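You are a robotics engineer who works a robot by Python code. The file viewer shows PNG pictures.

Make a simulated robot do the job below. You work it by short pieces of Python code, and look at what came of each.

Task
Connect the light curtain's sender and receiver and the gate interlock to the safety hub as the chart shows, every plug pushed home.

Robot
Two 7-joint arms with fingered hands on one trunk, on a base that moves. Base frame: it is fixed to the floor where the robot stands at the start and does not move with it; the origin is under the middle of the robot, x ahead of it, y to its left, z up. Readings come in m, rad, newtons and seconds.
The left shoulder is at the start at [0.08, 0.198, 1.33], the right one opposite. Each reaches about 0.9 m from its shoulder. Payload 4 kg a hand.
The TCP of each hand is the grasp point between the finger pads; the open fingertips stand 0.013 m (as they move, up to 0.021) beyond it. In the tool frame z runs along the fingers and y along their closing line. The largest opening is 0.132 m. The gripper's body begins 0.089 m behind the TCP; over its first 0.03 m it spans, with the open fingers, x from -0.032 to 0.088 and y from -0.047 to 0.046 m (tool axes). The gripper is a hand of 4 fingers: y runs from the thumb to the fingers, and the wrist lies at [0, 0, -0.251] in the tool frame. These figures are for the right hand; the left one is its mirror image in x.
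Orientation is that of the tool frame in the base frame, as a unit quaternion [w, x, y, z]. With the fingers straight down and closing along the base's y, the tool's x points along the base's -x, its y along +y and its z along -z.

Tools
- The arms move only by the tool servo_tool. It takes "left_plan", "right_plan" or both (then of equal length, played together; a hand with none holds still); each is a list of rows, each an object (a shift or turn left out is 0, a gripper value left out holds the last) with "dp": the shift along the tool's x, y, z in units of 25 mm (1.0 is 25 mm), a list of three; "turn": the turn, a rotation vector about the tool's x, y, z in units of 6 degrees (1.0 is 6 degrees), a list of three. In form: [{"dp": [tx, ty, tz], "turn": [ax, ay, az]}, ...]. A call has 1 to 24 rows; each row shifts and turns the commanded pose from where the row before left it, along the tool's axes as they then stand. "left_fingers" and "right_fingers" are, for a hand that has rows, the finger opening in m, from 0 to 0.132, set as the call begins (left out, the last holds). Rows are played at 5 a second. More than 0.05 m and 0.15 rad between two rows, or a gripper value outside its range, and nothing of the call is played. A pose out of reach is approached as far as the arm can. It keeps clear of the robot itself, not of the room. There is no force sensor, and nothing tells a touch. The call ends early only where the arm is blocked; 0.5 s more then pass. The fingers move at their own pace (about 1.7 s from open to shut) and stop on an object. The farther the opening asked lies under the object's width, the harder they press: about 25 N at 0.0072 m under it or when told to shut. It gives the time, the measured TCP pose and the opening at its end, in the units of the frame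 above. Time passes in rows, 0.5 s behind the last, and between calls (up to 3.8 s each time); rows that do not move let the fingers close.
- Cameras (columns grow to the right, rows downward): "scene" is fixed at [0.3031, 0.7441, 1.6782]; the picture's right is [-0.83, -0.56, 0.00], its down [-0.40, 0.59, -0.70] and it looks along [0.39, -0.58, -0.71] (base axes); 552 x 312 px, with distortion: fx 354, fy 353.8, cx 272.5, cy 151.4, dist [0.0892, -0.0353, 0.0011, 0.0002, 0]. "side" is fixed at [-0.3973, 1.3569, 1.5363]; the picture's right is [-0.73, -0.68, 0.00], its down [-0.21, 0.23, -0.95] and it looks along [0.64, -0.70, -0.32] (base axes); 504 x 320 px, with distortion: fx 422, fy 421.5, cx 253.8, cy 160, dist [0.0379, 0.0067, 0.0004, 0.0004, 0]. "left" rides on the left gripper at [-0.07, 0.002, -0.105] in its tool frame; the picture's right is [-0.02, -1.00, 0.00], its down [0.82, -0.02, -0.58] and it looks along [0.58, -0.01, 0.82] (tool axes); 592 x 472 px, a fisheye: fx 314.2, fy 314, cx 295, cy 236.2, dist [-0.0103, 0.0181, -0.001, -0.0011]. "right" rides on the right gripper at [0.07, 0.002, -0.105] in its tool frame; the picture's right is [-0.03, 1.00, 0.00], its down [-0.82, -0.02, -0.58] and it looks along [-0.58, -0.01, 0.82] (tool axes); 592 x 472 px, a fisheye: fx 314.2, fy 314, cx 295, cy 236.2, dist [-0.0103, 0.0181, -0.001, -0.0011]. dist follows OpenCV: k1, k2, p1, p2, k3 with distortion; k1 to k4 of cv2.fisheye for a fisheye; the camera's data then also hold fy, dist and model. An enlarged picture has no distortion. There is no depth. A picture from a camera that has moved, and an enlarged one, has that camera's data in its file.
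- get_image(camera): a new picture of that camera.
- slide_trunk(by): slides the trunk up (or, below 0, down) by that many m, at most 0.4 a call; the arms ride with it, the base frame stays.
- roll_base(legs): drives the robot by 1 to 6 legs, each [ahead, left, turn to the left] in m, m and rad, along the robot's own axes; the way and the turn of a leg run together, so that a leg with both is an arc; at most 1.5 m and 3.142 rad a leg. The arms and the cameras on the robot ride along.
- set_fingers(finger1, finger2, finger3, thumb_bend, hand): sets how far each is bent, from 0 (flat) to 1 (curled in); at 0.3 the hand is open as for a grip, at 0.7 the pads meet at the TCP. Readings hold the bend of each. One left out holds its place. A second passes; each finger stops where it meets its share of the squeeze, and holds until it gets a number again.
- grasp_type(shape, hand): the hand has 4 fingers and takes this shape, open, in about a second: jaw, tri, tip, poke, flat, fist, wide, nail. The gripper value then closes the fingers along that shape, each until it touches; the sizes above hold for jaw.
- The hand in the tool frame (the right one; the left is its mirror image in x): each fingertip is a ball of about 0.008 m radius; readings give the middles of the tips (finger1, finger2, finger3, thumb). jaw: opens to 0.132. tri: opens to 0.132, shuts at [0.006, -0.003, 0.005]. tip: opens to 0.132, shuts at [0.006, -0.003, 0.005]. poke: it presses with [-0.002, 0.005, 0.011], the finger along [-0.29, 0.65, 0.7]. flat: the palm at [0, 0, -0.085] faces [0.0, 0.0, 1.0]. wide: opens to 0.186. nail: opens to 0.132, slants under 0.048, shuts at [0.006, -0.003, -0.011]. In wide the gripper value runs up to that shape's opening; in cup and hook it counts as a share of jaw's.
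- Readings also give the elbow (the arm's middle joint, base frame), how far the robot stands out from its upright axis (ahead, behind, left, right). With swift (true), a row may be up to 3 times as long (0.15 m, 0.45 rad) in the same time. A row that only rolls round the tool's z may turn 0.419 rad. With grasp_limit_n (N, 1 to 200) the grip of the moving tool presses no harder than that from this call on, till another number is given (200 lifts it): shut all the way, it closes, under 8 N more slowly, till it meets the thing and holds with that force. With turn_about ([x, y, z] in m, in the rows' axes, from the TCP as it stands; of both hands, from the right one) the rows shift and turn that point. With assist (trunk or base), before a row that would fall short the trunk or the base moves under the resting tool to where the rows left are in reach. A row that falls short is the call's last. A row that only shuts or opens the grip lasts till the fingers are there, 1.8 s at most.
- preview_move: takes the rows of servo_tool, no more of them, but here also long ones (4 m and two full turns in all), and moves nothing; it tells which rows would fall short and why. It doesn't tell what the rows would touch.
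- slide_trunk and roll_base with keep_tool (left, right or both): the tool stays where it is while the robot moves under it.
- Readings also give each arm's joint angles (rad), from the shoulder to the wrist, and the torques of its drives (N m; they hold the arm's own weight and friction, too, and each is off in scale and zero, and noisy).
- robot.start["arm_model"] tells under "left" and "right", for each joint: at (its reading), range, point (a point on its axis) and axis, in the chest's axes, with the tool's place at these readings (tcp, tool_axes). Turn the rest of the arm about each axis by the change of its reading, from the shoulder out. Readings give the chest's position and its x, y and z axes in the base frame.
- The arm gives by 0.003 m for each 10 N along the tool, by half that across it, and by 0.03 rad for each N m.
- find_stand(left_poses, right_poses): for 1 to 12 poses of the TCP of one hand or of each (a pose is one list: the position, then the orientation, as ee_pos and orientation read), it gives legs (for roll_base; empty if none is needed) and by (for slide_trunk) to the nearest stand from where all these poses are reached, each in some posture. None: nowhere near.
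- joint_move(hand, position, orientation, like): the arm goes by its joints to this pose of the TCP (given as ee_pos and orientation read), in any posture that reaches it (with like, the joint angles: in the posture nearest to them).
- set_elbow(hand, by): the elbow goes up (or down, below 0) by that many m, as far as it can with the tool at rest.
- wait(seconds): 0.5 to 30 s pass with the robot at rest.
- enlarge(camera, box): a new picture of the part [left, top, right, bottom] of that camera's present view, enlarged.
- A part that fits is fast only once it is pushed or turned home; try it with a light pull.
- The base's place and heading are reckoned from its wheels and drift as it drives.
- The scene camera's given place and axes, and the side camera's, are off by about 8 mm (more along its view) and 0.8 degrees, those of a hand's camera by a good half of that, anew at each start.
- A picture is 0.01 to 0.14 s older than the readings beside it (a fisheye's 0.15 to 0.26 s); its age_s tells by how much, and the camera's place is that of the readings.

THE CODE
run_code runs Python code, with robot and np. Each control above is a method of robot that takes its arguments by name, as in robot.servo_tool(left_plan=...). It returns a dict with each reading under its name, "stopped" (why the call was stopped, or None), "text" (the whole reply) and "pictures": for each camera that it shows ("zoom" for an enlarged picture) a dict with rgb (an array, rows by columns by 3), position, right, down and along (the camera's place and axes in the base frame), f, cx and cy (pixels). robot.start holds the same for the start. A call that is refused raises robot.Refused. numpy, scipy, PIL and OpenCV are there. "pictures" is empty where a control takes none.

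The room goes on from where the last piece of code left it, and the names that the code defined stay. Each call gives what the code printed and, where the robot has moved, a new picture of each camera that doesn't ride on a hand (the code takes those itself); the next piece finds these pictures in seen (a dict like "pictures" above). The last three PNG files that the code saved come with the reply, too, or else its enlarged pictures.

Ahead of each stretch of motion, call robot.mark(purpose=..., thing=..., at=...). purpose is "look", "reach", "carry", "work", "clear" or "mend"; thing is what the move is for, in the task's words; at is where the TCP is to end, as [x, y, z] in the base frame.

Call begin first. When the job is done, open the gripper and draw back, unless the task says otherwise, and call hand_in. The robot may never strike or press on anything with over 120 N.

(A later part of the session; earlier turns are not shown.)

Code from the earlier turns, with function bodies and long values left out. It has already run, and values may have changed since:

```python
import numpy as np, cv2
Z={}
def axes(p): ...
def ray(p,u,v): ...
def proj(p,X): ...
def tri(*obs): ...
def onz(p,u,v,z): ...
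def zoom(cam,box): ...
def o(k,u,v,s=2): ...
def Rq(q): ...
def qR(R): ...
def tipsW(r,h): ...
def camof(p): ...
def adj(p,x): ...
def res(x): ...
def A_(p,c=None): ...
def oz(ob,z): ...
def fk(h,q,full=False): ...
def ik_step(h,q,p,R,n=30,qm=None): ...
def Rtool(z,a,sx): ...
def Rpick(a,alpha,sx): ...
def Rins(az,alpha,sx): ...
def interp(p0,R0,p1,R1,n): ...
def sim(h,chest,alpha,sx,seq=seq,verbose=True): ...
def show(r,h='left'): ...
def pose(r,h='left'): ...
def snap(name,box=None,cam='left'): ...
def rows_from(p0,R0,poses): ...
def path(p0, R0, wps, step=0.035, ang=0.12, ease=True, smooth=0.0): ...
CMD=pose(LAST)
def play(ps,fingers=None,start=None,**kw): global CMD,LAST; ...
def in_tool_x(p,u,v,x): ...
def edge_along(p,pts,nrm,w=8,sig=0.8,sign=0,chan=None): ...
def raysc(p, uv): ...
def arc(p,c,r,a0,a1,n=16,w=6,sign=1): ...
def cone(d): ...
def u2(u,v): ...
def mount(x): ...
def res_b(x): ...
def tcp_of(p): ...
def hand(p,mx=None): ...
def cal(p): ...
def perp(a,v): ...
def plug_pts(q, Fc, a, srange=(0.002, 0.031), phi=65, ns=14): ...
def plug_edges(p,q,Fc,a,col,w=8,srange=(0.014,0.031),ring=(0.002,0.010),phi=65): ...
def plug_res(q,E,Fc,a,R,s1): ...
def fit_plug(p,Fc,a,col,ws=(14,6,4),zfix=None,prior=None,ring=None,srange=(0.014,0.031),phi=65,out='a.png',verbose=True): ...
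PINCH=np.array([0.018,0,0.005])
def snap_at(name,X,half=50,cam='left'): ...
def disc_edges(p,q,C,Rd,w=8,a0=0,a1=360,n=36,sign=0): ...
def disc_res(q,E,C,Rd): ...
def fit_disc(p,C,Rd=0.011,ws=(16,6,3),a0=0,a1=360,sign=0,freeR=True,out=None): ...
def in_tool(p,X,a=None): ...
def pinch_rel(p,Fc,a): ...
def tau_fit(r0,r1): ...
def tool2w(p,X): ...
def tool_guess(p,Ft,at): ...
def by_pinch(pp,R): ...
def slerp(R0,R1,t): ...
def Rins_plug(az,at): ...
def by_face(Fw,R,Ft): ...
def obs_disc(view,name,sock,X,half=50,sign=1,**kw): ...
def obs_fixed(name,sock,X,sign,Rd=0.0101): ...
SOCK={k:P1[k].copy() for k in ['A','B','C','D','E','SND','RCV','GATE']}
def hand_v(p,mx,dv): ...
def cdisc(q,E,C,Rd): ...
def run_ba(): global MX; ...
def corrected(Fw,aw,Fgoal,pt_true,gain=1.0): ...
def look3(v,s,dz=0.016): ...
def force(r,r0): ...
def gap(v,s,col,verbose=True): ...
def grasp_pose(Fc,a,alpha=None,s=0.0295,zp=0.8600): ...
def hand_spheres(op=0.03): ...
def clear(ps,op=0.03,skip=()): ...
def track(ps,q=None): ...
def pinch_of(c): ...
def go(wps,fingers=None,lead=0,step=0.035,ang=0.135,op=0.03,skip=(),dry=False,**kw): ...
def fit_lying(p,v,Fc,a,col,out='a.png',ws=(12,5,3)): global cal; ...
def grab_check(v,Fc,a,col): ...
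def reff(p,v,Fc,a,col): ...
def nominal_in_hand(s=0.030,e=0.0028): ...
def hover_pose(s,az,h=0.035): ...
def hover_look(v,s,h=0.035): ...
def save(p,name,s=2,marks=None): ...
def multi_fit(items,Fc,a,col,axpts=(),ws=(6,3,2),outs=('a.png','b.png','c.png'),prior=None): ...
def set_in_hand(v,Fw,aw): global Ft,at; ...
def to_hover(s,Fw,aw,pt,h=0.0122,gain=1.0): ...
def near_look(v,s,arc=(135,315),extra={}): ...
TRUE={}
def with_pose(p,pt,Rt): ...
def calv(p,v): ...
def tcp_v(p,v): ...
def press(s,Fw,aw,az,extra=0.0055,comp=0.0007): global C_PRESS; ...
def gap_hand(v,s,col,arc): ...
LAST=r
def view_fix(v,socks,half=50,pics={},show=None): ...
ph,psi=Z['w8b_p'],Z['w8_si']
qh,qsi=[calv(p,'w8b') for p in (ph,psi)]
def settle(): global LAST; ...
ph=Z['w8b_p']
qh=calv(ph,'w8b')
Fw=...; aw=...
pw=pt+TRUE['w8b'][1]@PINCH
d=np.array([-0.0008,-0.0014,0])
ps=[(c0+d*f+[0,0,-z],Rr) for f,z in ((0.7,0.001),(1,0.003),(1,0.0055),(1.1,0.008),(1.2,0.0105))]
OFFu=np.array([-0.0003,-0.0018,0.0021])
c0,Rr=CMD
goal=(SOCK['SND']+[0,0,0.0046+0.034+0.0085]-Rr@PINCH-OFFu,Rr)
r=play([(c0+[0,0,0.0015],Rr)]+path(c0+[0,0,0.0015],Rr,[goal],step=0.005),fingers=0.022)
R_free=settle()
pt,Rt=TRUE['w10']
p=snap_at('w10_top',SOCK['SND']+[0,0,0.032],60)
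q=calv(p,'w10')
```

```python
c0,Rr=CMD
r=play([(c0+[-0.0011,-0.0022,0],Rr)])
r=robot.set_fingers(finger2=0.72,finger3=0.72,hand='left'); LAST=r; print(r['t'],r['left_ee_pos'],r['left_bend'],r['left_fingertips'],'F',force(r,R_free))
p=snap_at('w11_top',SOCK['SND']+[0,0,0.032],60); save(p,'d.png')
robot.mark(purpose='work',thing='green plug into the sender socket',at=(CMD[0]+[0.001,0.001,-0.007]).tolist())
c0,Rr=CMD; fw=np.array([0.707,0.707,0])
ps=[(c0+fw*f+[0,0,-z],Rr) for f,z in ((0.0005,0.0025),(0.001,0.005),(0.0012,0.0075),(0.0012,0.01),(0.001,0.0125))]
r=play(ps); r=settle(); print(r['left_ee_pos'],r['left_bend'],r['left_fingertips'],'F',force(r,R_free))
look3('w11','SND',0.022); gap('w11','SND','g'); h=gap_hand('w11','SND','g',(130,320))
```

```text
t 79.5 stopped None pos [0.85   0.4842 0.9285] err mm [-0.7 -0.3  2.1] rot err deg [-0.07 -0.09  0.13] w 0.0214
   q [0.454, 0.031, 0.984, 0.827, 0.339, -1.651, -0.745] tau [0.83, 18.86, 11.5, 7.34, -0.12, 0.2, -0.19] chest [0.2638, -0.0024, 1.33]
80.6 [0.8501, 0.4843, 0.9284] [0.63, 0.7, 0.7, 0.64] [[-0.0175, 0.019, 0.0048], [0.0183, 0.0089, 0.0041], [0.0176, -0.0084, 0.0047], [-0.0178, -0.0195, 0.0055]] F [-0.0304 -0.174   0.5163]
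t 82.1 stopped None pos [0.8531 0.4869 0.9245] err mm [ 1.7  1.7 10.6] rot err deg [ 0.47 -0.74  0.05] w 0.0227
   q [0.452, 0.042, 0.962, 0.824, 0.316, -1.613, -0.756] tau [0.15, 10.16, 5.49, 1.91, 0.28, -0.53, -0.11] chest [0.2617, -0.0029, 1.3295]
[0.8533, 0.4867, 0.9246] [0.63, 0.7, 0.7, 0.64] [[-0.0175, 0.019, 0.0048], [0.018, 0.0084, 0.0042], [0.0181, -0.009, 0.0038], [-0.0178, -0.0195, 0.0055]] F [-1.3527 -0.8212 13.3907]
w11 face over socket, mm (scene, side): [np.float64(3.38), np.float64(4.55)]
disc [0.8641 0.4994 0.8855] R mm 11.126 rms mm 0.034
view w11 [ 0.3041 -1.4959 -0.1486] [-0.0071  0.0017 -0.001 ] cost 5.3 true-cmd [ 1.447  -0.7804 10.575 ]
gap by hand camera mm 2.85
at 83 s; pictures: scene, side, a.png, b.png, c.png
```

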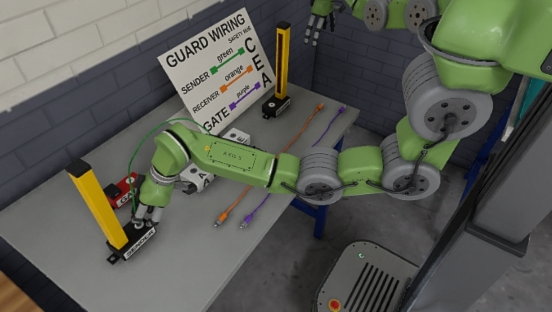

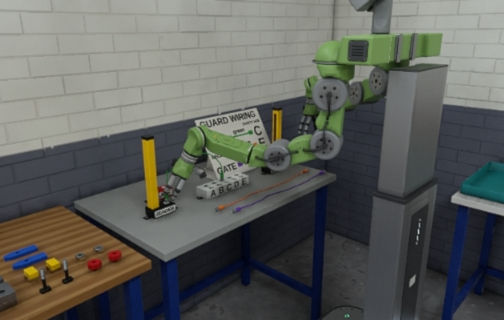

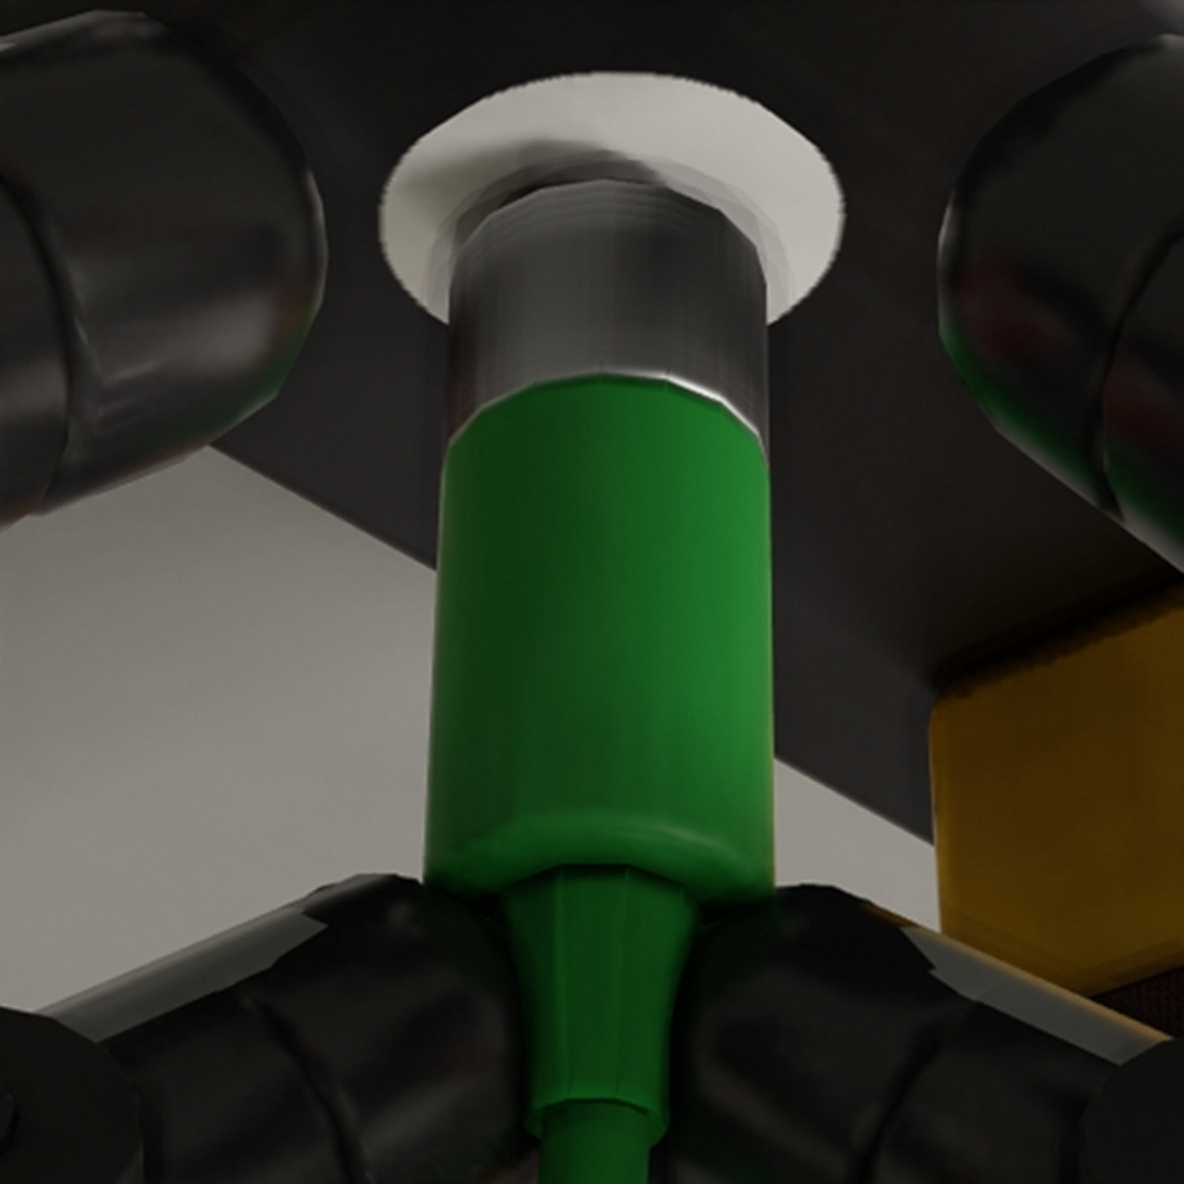

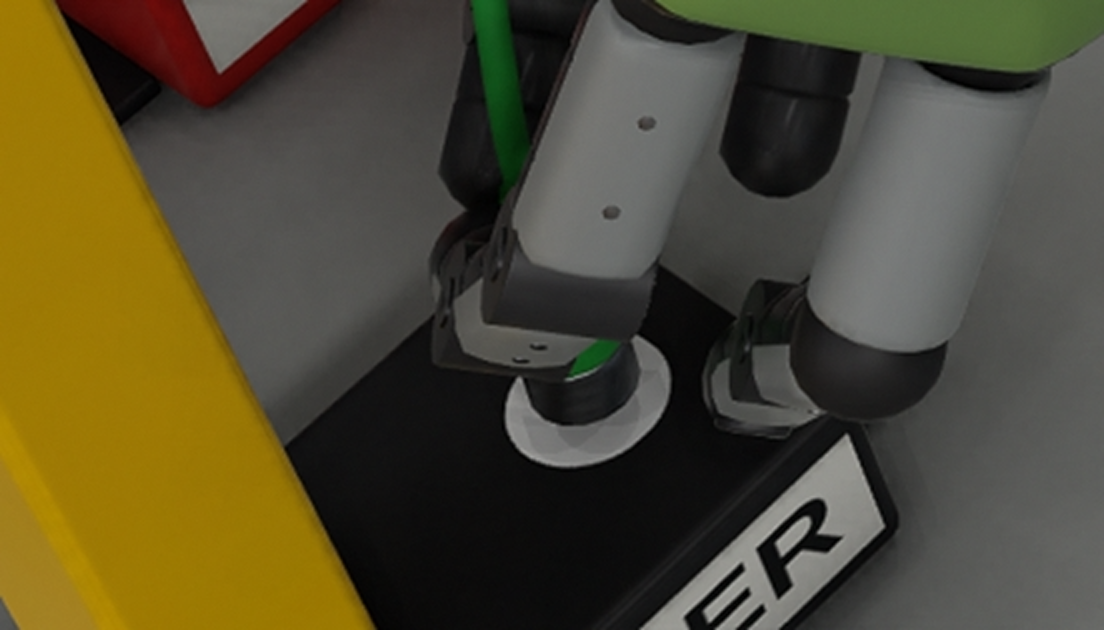

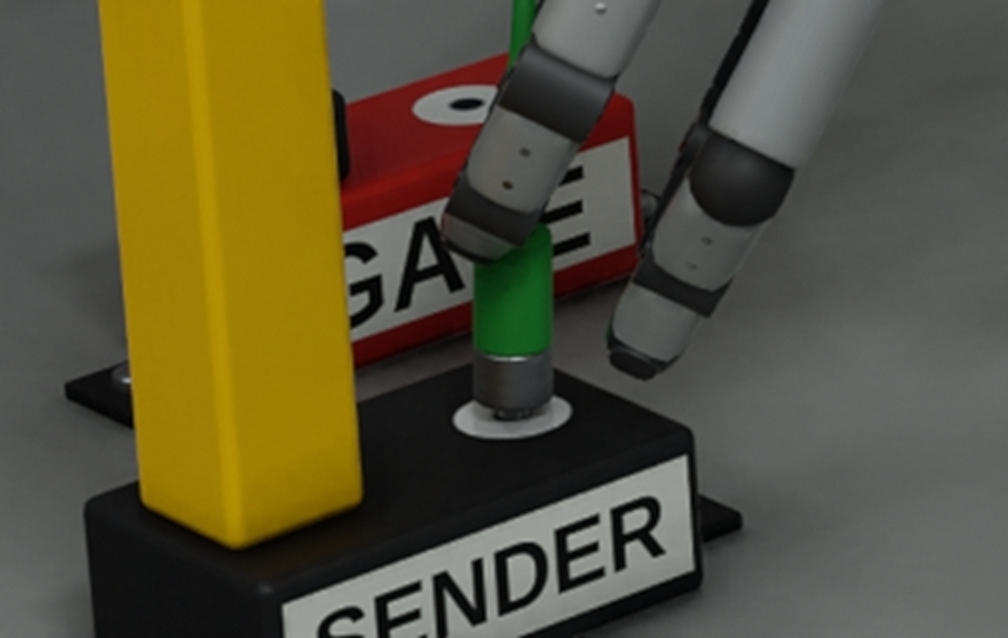

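```python
FULLH={'cs+':(0.0125,0.028),'cs-':(0.0125,0.028),'rs+':(0.002,0.01),'rs-':(0.002,0.01),'cb':60}
FULLS={'cs+':(0.0125,0.026),'cs-':(0.0125,0.03),'rs+':(0.003,0.009),'rs-':(0.003,0.009)}
def lean(v,s,col,a0=(0,0,-1),g=0.0045,hs=FULLH,ss=FULLS,outs=('a.png','c.png'),az=45):
    ph,psi=Z[v+'_p'],Z[v+'_si']; qh,qsi=calv(ph,v),calv(psi,v); a0=np.array(a0,float); a0/=np.linalg.norm(a0)
    Fw,aw=multi_fit([(ph,qh,hs,0.00008),(psi,qsi,ss,0.0002)],SOCK[s]+[0,0,g],a0,col,ws=(8,4,2),outs=outs)
    pt,Rt=TRUE[v]; T=np.array(LAST['left_fingertips']); pw=pt+Rt@((T[1]+T[2])/2); sP=-(pw-Fw)@aw; X=Fw-sP*aw
    B=np.array([[np.cos(np.radians(az)),np.sin(np.radians(az)),0],[-np.sin(np.radians(az)),np.cos(np.radians(az)),0],[0,0,1]])
    print('[fwd,left,up] mm: face',B@(Fw-SOCK[s])*1e3,'lean deg',np.degrees(-(B@aw)[:2]),'pinch',B@(pw-SOCK[s])*1e3,'s',round(sP*1e3,1),'pinch-axis',B@(pw-X)*1e3)
    return Fw,aw
lean('w10','SND','g',(0.04,0.04,-1),outs=(None,None))
Fw,aw=lean('w11','SND','g',(0.04,0.04,-1))
save(Z['w11_top'],'b.png')
```

```text
face [0.864  0.4975 0.8902] axis [ 0.0513  0.0542 -0.9972] dR [-0.0294 -0.1344] cost 28.2 sd [0.0651 0.0707 0.0607] [0.282  0.1432]
[fwd,left,up] mm: face [-0.5005  0.0244  4.7421] lean deg [-4.272  -0.1169] pinch [ 0.4852  1.0914 47.8984] s 43.0 pinch-axis [4.189  1.1546 0.3156]
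face [0.8642 0.4974 0.8896] axis [ 0.0257  0.0579 -0.998 ] dR [-0.042  -0.1088] cost 31.7 sd [0.0612 0.0653 0.0568] [0.2601 0.1408]
[fwd,left,up] mm: face [-0.4562 -0.1561  4.1841] lean deg [-3.3851 -1.3056] pinch [ 0.1139 -0.973  44.2813] s 40.0 pinch-axis [2.9335 0.0946 0.1758]
at 83 s; pictures: a.png, c.png, b.png
```

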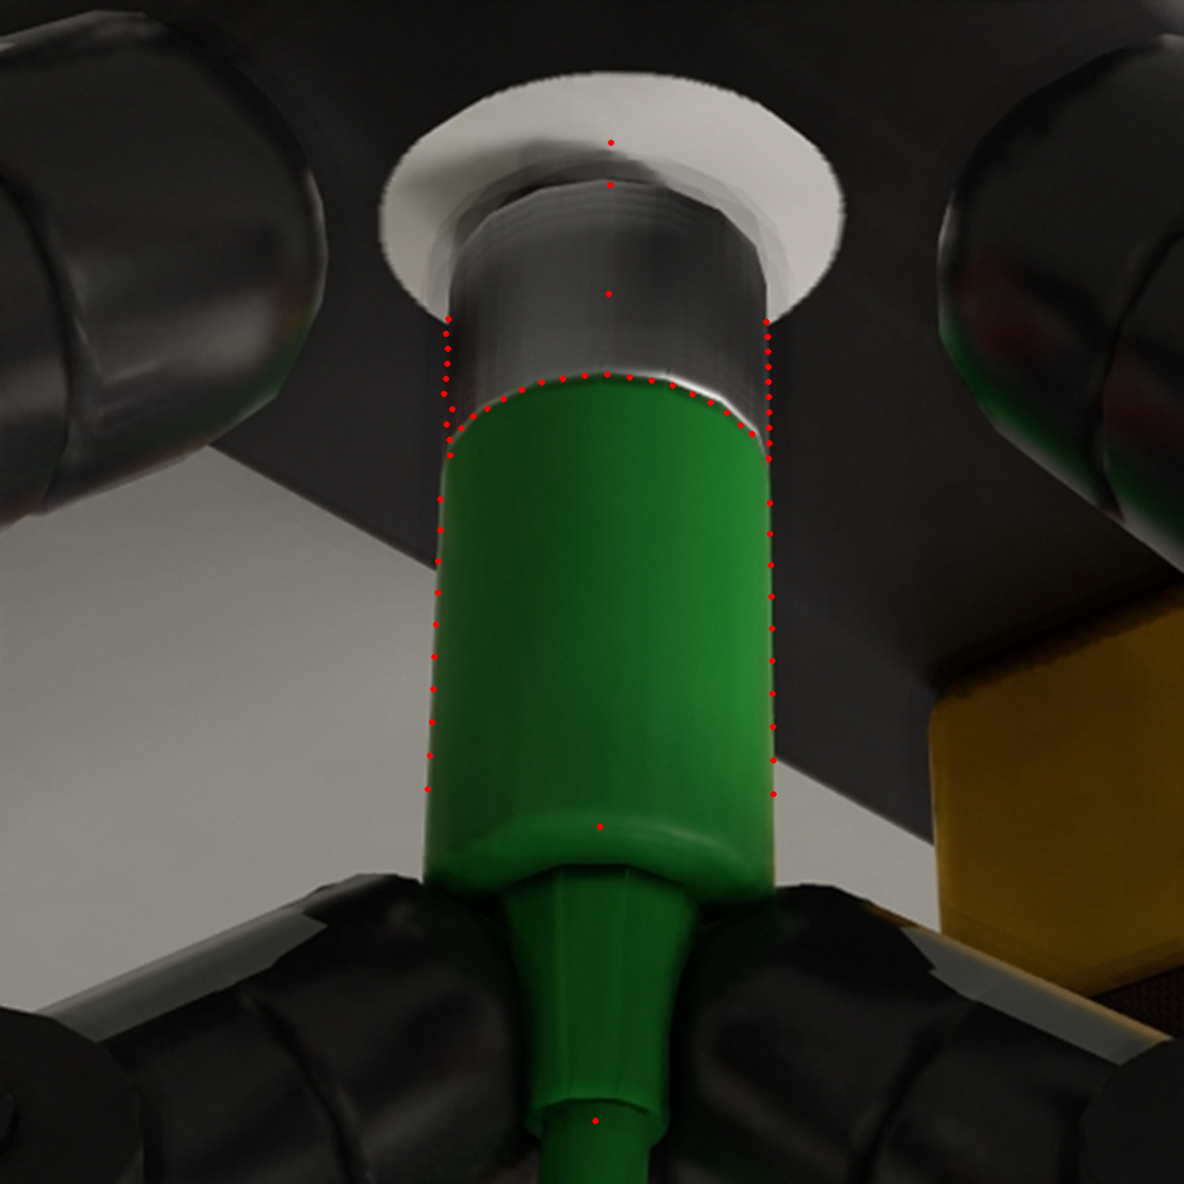

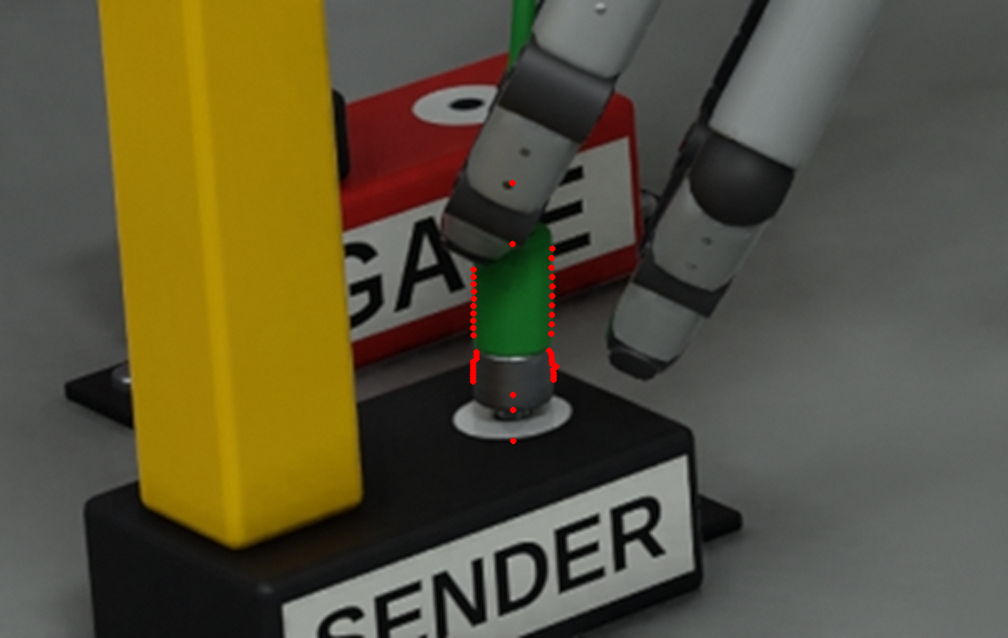

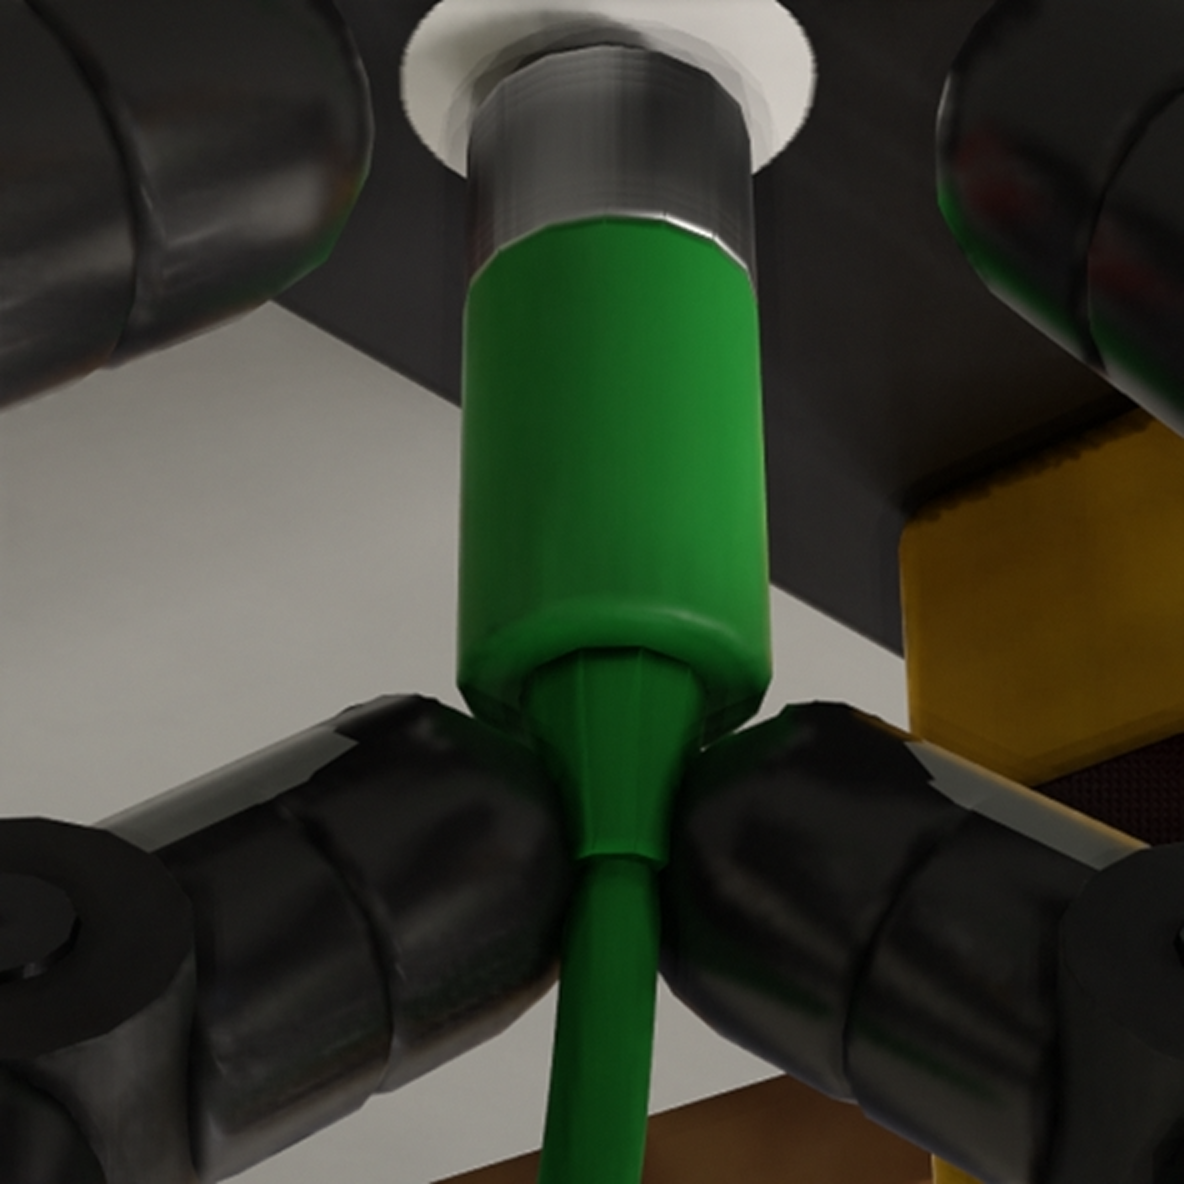

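```python
c0,Rr=CMD; lf=np.array([-0.707,0.707,0])
ps=[(c0+fw*f+lf*l+[0,0,-z],Rr) for f,l,z in ((0.0013,0.0005,0),(0.0026,0.001,0.0005),(0.0028,0.001,0.002))]
r=play(ps); r=settle(); print(r['left_ee_pos'],r['left_bend'],r['left_fingertips'],'F',force(r,R_free))
look3('w12','SND',0.018); gap('w12','SND','g'); h=gap_hand('w12','SND','g',(130,320))
Fw,aw=lean('w12','SND','g',(0.0,0.0,-1),g=max(h,0))
```

```text
t 83.5 stopped None pos [0.8532 0.488  0.9201] err mm [0.6 0.1 8.2] rot err deg [ 0.43 -0.64  0.06] w 0.0227
   q [0.454, 0.049, 0.953, 0.817, 0.316, -1.606, -0.763] tau [0.35, 11.55, 7.25, 3.42, 0.09, -0.39, -0.14] chest [0.2625, -0.003, 1.3308]
[0.8532, 0.488, 0.9201] [0.63, 0.7, 0.7, 0.64] [[-0.0175, 0.019, 0.0048], [0.018, 0.0084, 0.0042], [0.0181, -0.009, 0.0038], [-0.0178, -0.0195, 0.0055]] F [0.0154 0.2117 9.3108]
w12 face over socket, mm (scene, side): [np.float64(-0.28), np.float64(0.54)]
disc [0.865  0.4992 0.8859] R mm 11.126 rms mm 0.032
view w12 [-0.5357 -1.2684 -0.6298] [-0.0025  0.0042 -0.0007] cost 4.9 true-cmd [ 0.5667 -1.6947  8.9562]
gap by hand camera mm -0.17
face [0.8642 0.4977 0.8859] axis [ 0.0209  0.0213 -0.9996] dR [-0.0277 -0.0818] cost 24.7 sd [0.0531 0.0568 0.0567] [0.2388 0.1302]
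[fwd,left,up] mm: face [-0.1875  0.0194  0.4443] lean deg [-1.7096 -0.0153] pinch [ 1.6642  0.0216 40.5936] s 40.1 pinch-axis [3.0475 0.0129 0.091 ]
at 84 s; pictures: scene, side, b.png, a.png, c.png
```

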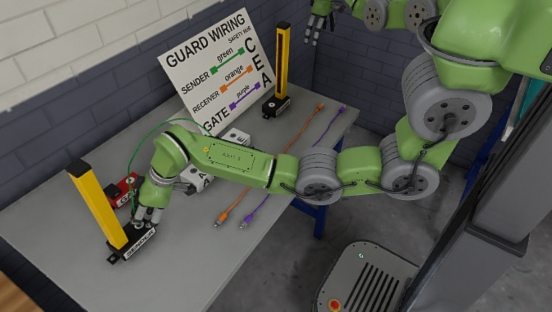

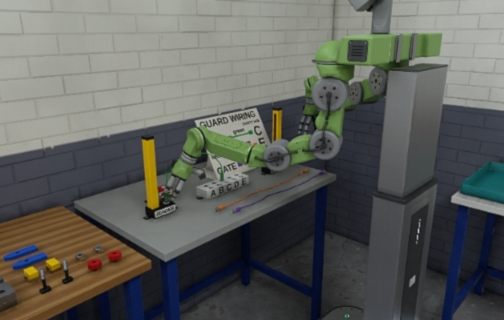

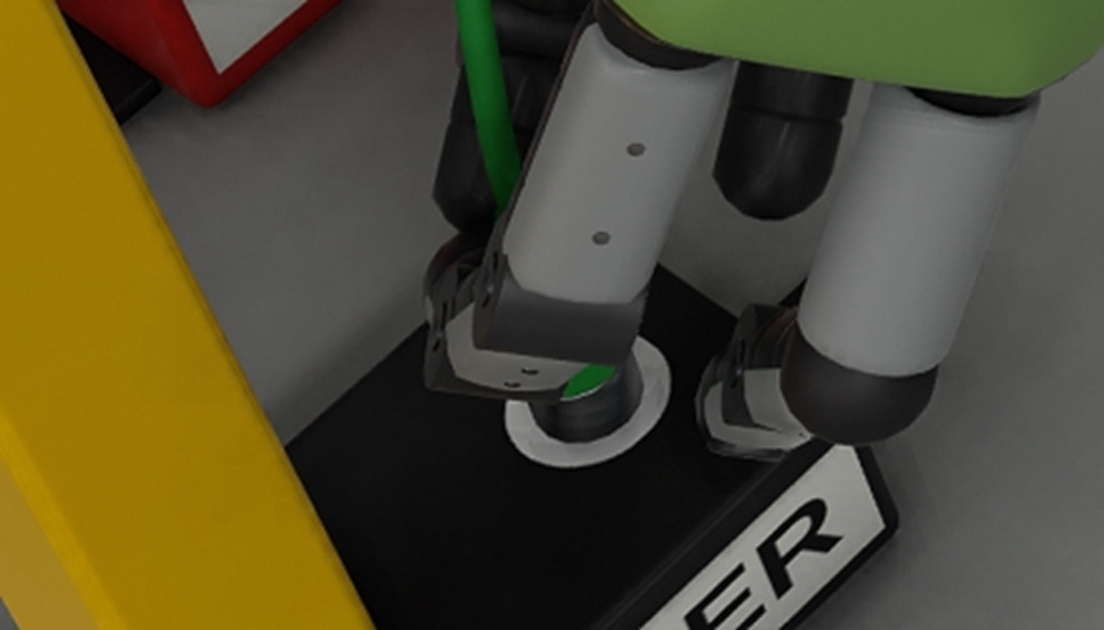

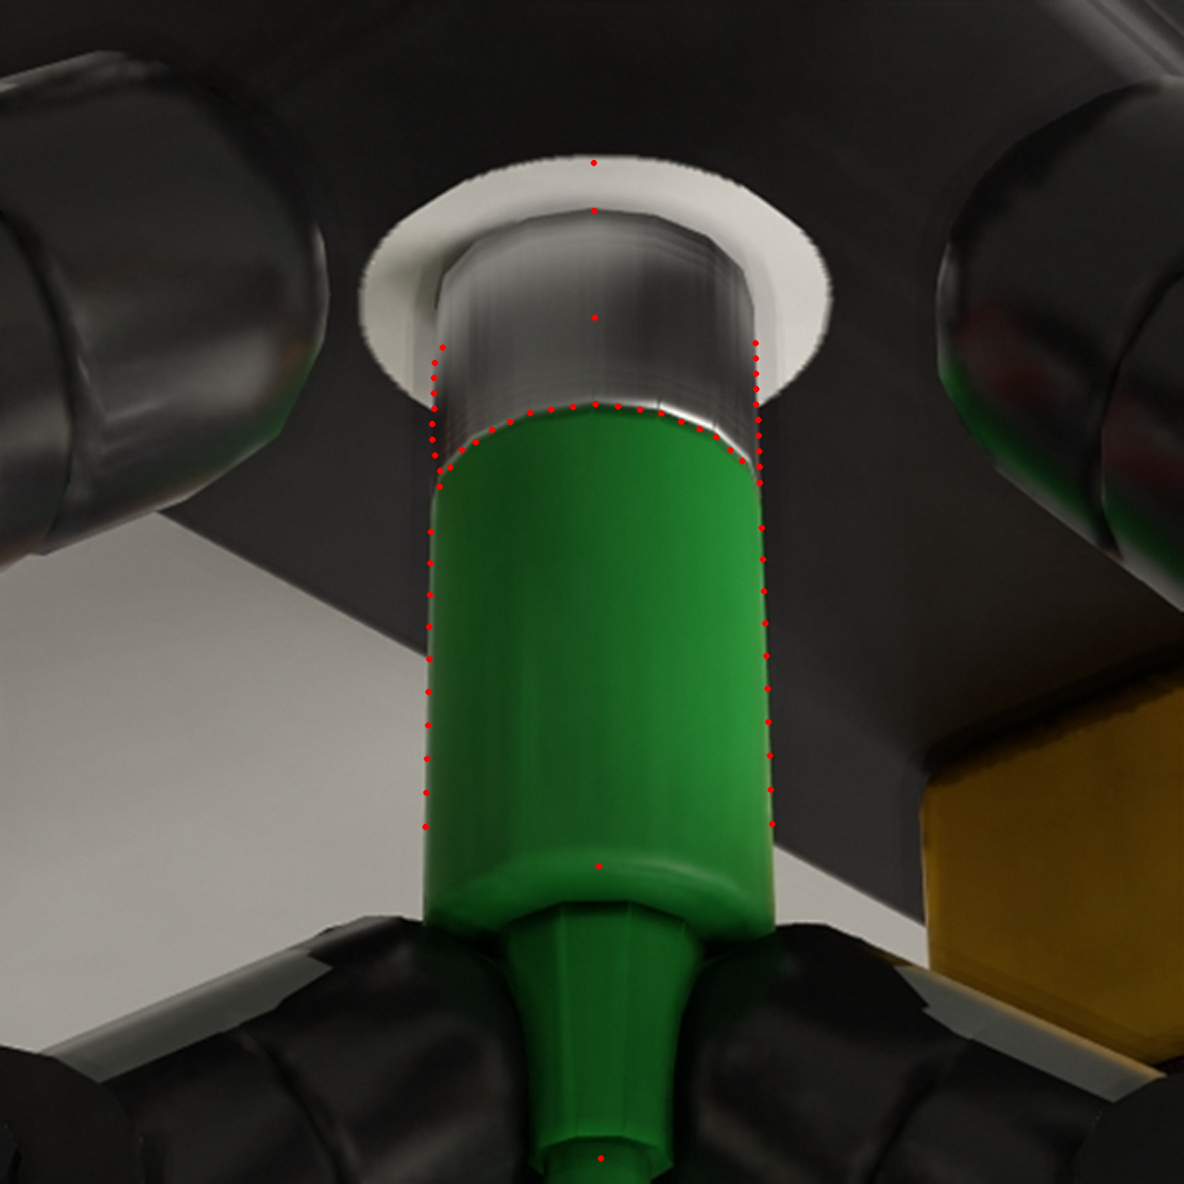

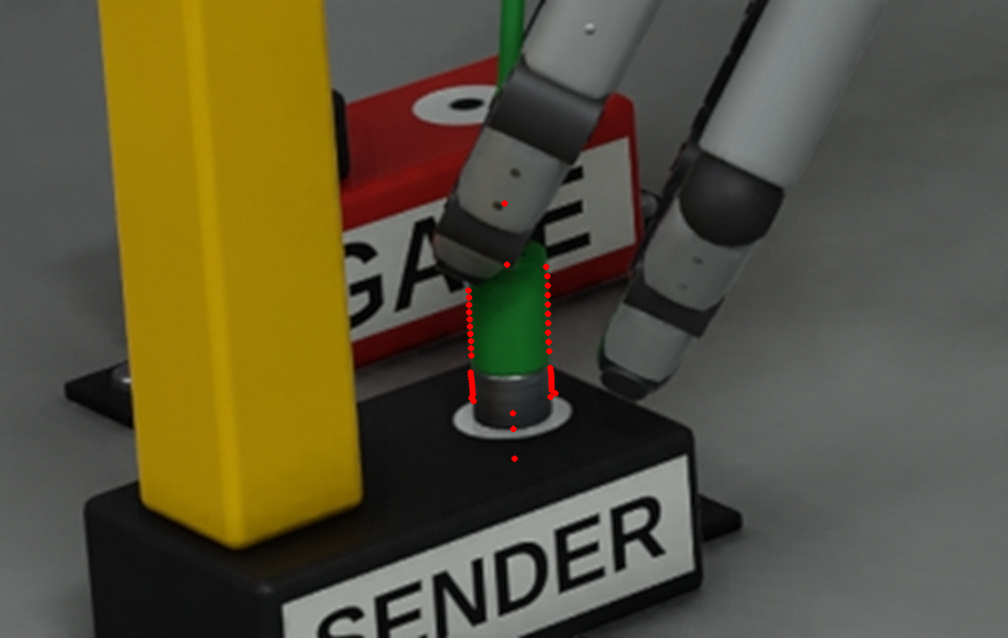

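```python
robot.mark(purpose='work',thing='green plug into the sender',at=(CMD[0]+[0,0,0.006]).tolist())
c0,Rr=CMD
ps=[(c0+fw*0.0006+[0,0,-0.001],Rr),(c0+fw*0.0011+[0,0,-0.0022],Rr),(c0+fw*0.0012+[0,0,-0.003],Rr)]
r=play(ps+[ps[-1]]); print(r['left_bend'],r['left_fingertips'],'F',force(r,R_free))
look3('w13','SND'); gap('w13','SND','g'); gap_hand('w13','SND','g',(130,320)); lean('w13','SND','g',g=0.0003)
```

```text
t 85.0 stopped None pos [0.855  0.4891 0.9202] err mm [ 1.5  0.3 11.3] rot err deg [ 0.57 -0.97  0.07] w 0.0227
   q [0.456, 0.059, 0.942, 0.81, 0.311, -1.59, -0.766] tau [-0.09, 10.67, 5.34, 1.86, 0.27, -0.45, -0.15] chest [0.2625, -0.003, 1.3298]
[0.63, 0.7, 0.7, 0.64] [[-0.0175, 0.019, 0.0048], [0.018, 0.0084, 0.0042], [0.017, -0.0076, 0.0043], [-0.0178, -0.0195, 0.0055]] F [-2.1861 -1.2911 13.6022]
w13 face over socket, mm (scene, side): [np.float64(0.02), np.float64(0.28)]
disc [0.8647 0.4986 0.8865] R mm 11.126 rms mm 0.033
view w13 [-0.3184 -0.732  -1.1457] [-0.0019  0.0068 -0.0004] cost 4.5 true-cmd [ 1.1314 -1.2363 11.07  ]
gap by hand camera mm 0.2
face [0.8643 0.4978 0.8856] axis [-0.0027 -0.0061 -1.    ] dR [-0.0386 -0.1016] cost 28.1 sd [0.052  0.0551 0.0541] [0.2406 0.1339]
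[fwd,left,up] mm: face [-0.0352  0.0173  0.1356] lean deg [0.3562 0.1403] pinch [ 3.1993 -0.7336 39.3227] s 39.2 pinch-axis [ 2.9907 -0.847  -0.0165]
at 85 s; pictures: scene, side, b.png, a.png, c.png
```

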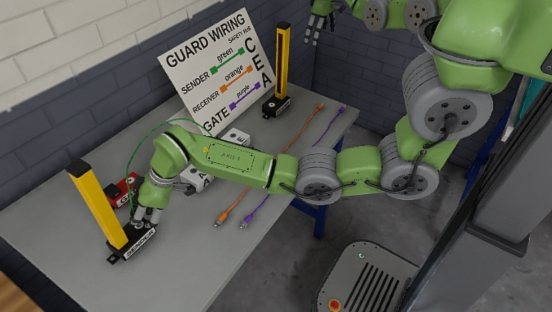

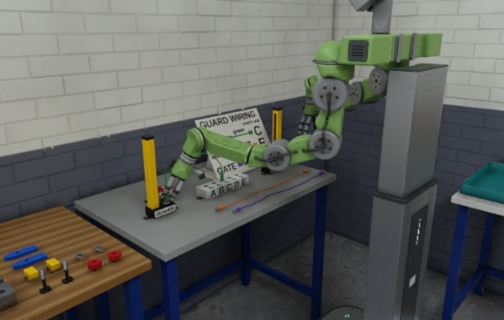

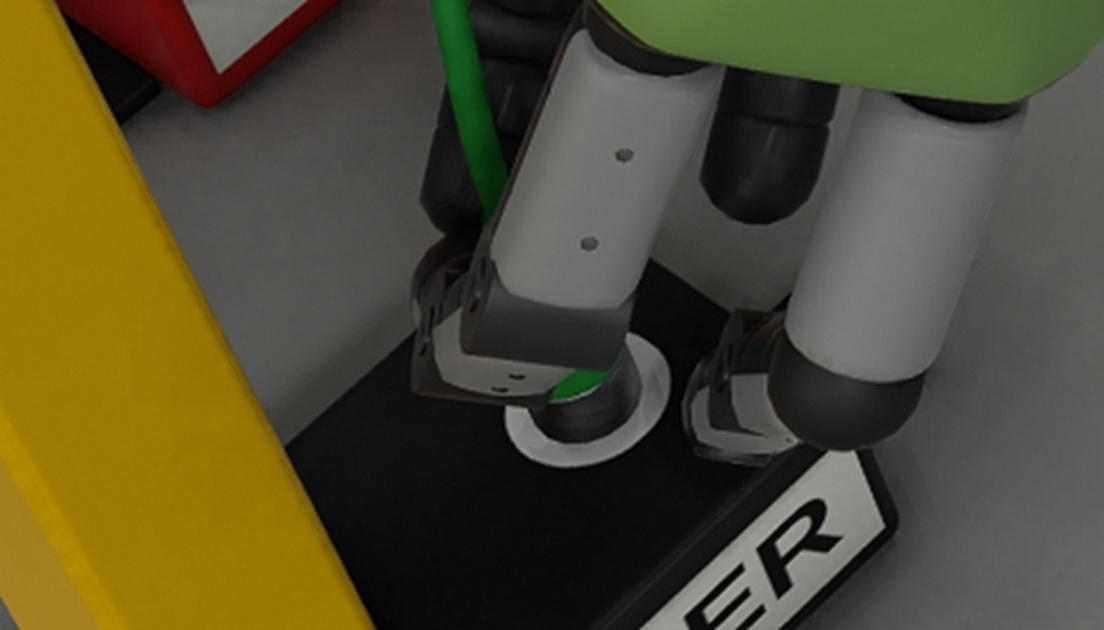

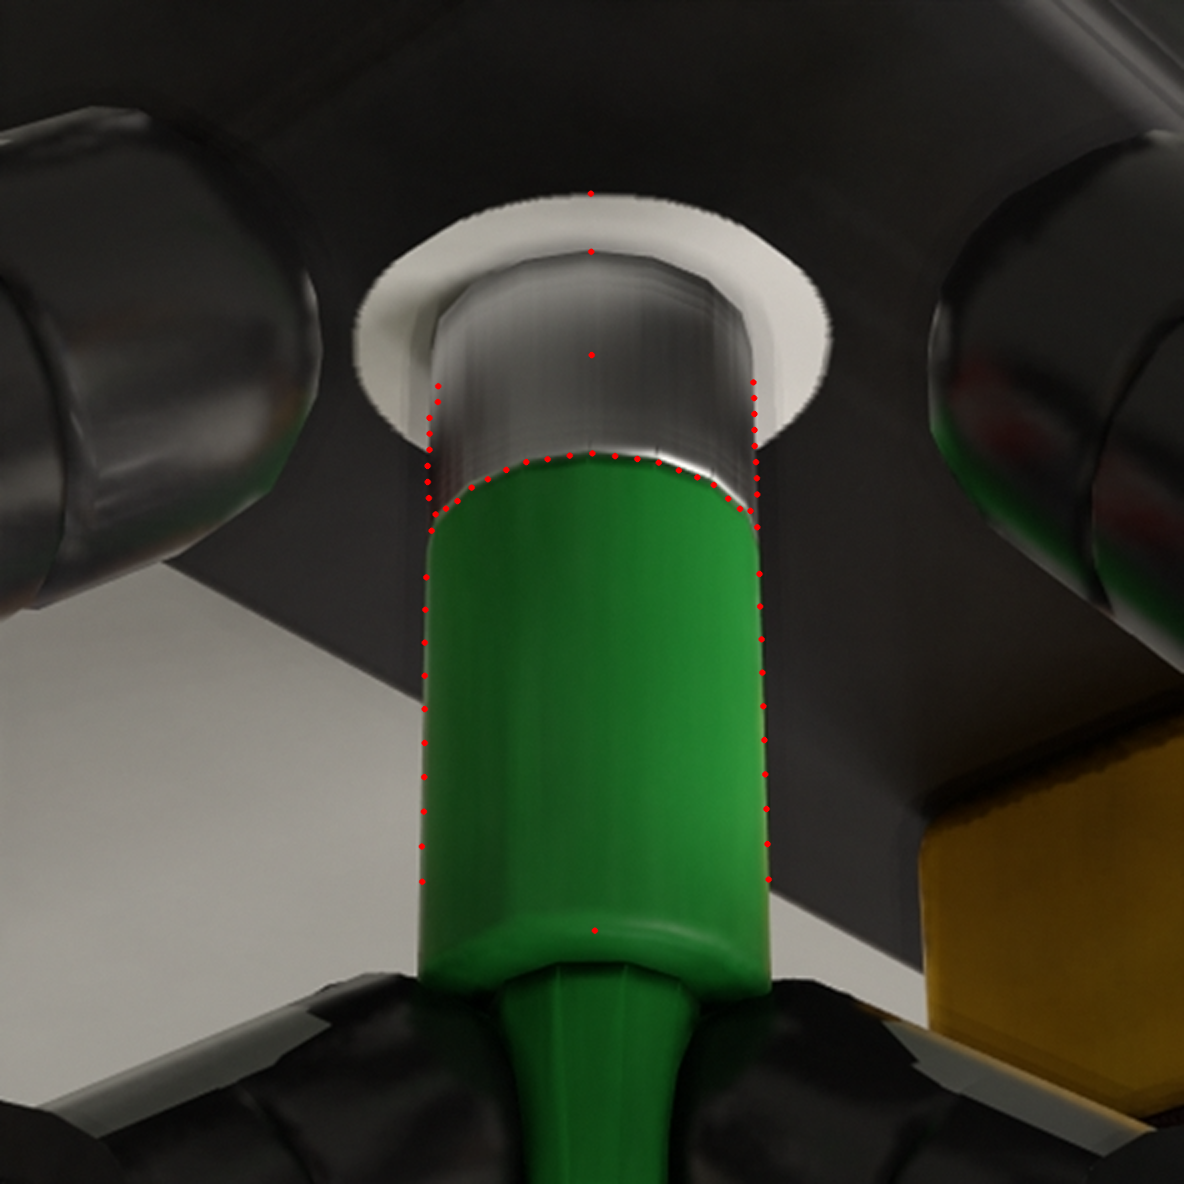

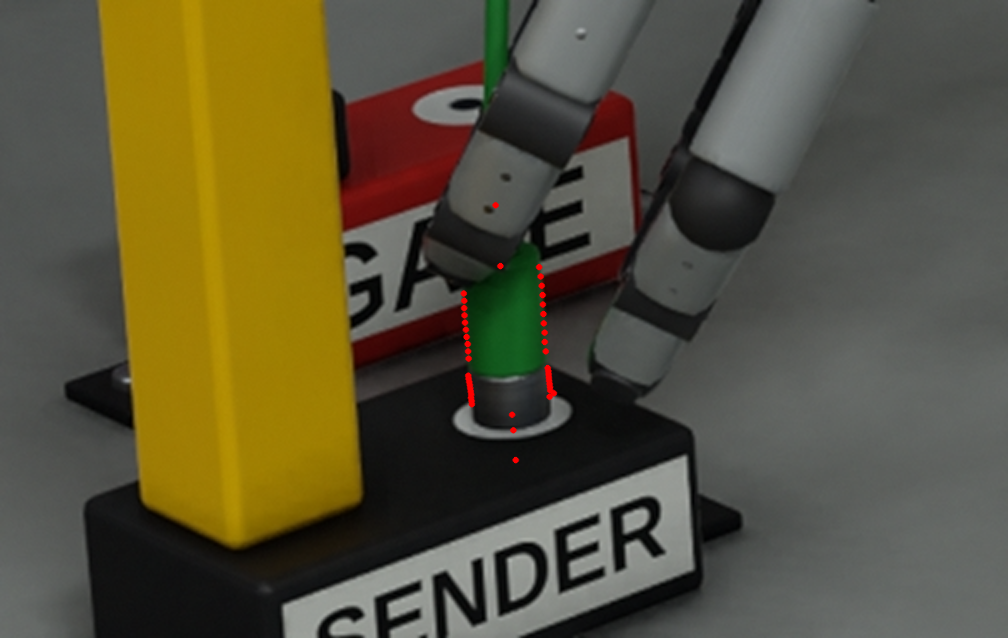

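```python
c0,Rr=CMD
ps=[(c0-fw*0.0003+[0,0,-0.0018],Rr),(c0-fw*0.0006+[0,0,-0.0035],Rr)]
r=play(ps+[ps[-1]]); print(r['left_bend'],r['left_fingertips'],'F',force(r,R_free))
look3('w14','SND'); gap('w14','SND','g'); gap_hand('w14','SND','g',(130,320)); lean('w14','SND','g',g=0.0003)
```

```text
t 85.7 stopped None pos [0.8548 0.4891 0.9198] err mm [ 1.7  0.7 14.4] rot err deg [ 0.55 -1.22  0.02] w 0.0227
   q [0.456, 0.052, 0.942, 0.817, 0.305, -1.581, -0.768] tau [-0.11, 4.29, 2.87, -0.36, 0.57, -1.08, -0.15] chest [0.2623, -0.0033, 1.3298]
[0.63, 0.7, 0.7, 0.64] [[-0.0175, 0.019, 0.0048], [0.018, 0.0084, 0.0042], [0.017, -0.0076, 0.0043], [-0.0178, -0.0195, 0.0055]] F [-1.0173 -0.3118 19.1286]
w14 face over socket, mm (scene, side): [np.float64(-0.14), np.float64(0.25)]
disc [0.865 0.5   0.886] R mm 11.126 rms mm 0.032
view w14 [-0.5272 -2.1285 -0.655 ] [-0.005   0.004  -0.0006] cost 5.0 true-cmd [ 1.6482 -0.7702 14.2032]
gap by hand camera mm 0.15
face [0.8643 0.4978 0.8856] axis [-0.0036 -0.0007 -1.    ] dR [-0.0394 -0.1235] cost 26.3 sd [0.0524 0.0554 0.0527] [0.2355 0.1359]
[fwd,left,up] mm: face [-0.1122  0.0274  0.2107] lean deg [ 0.1762 -0.1179] pinch [ 3.2625 -0.76   39.0713] s 38.9 pinch-axis [ 3.2552 -0.7073 -0.0115]
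at 86 s; pictures: scene, side, b.png, a.png, c.png
```

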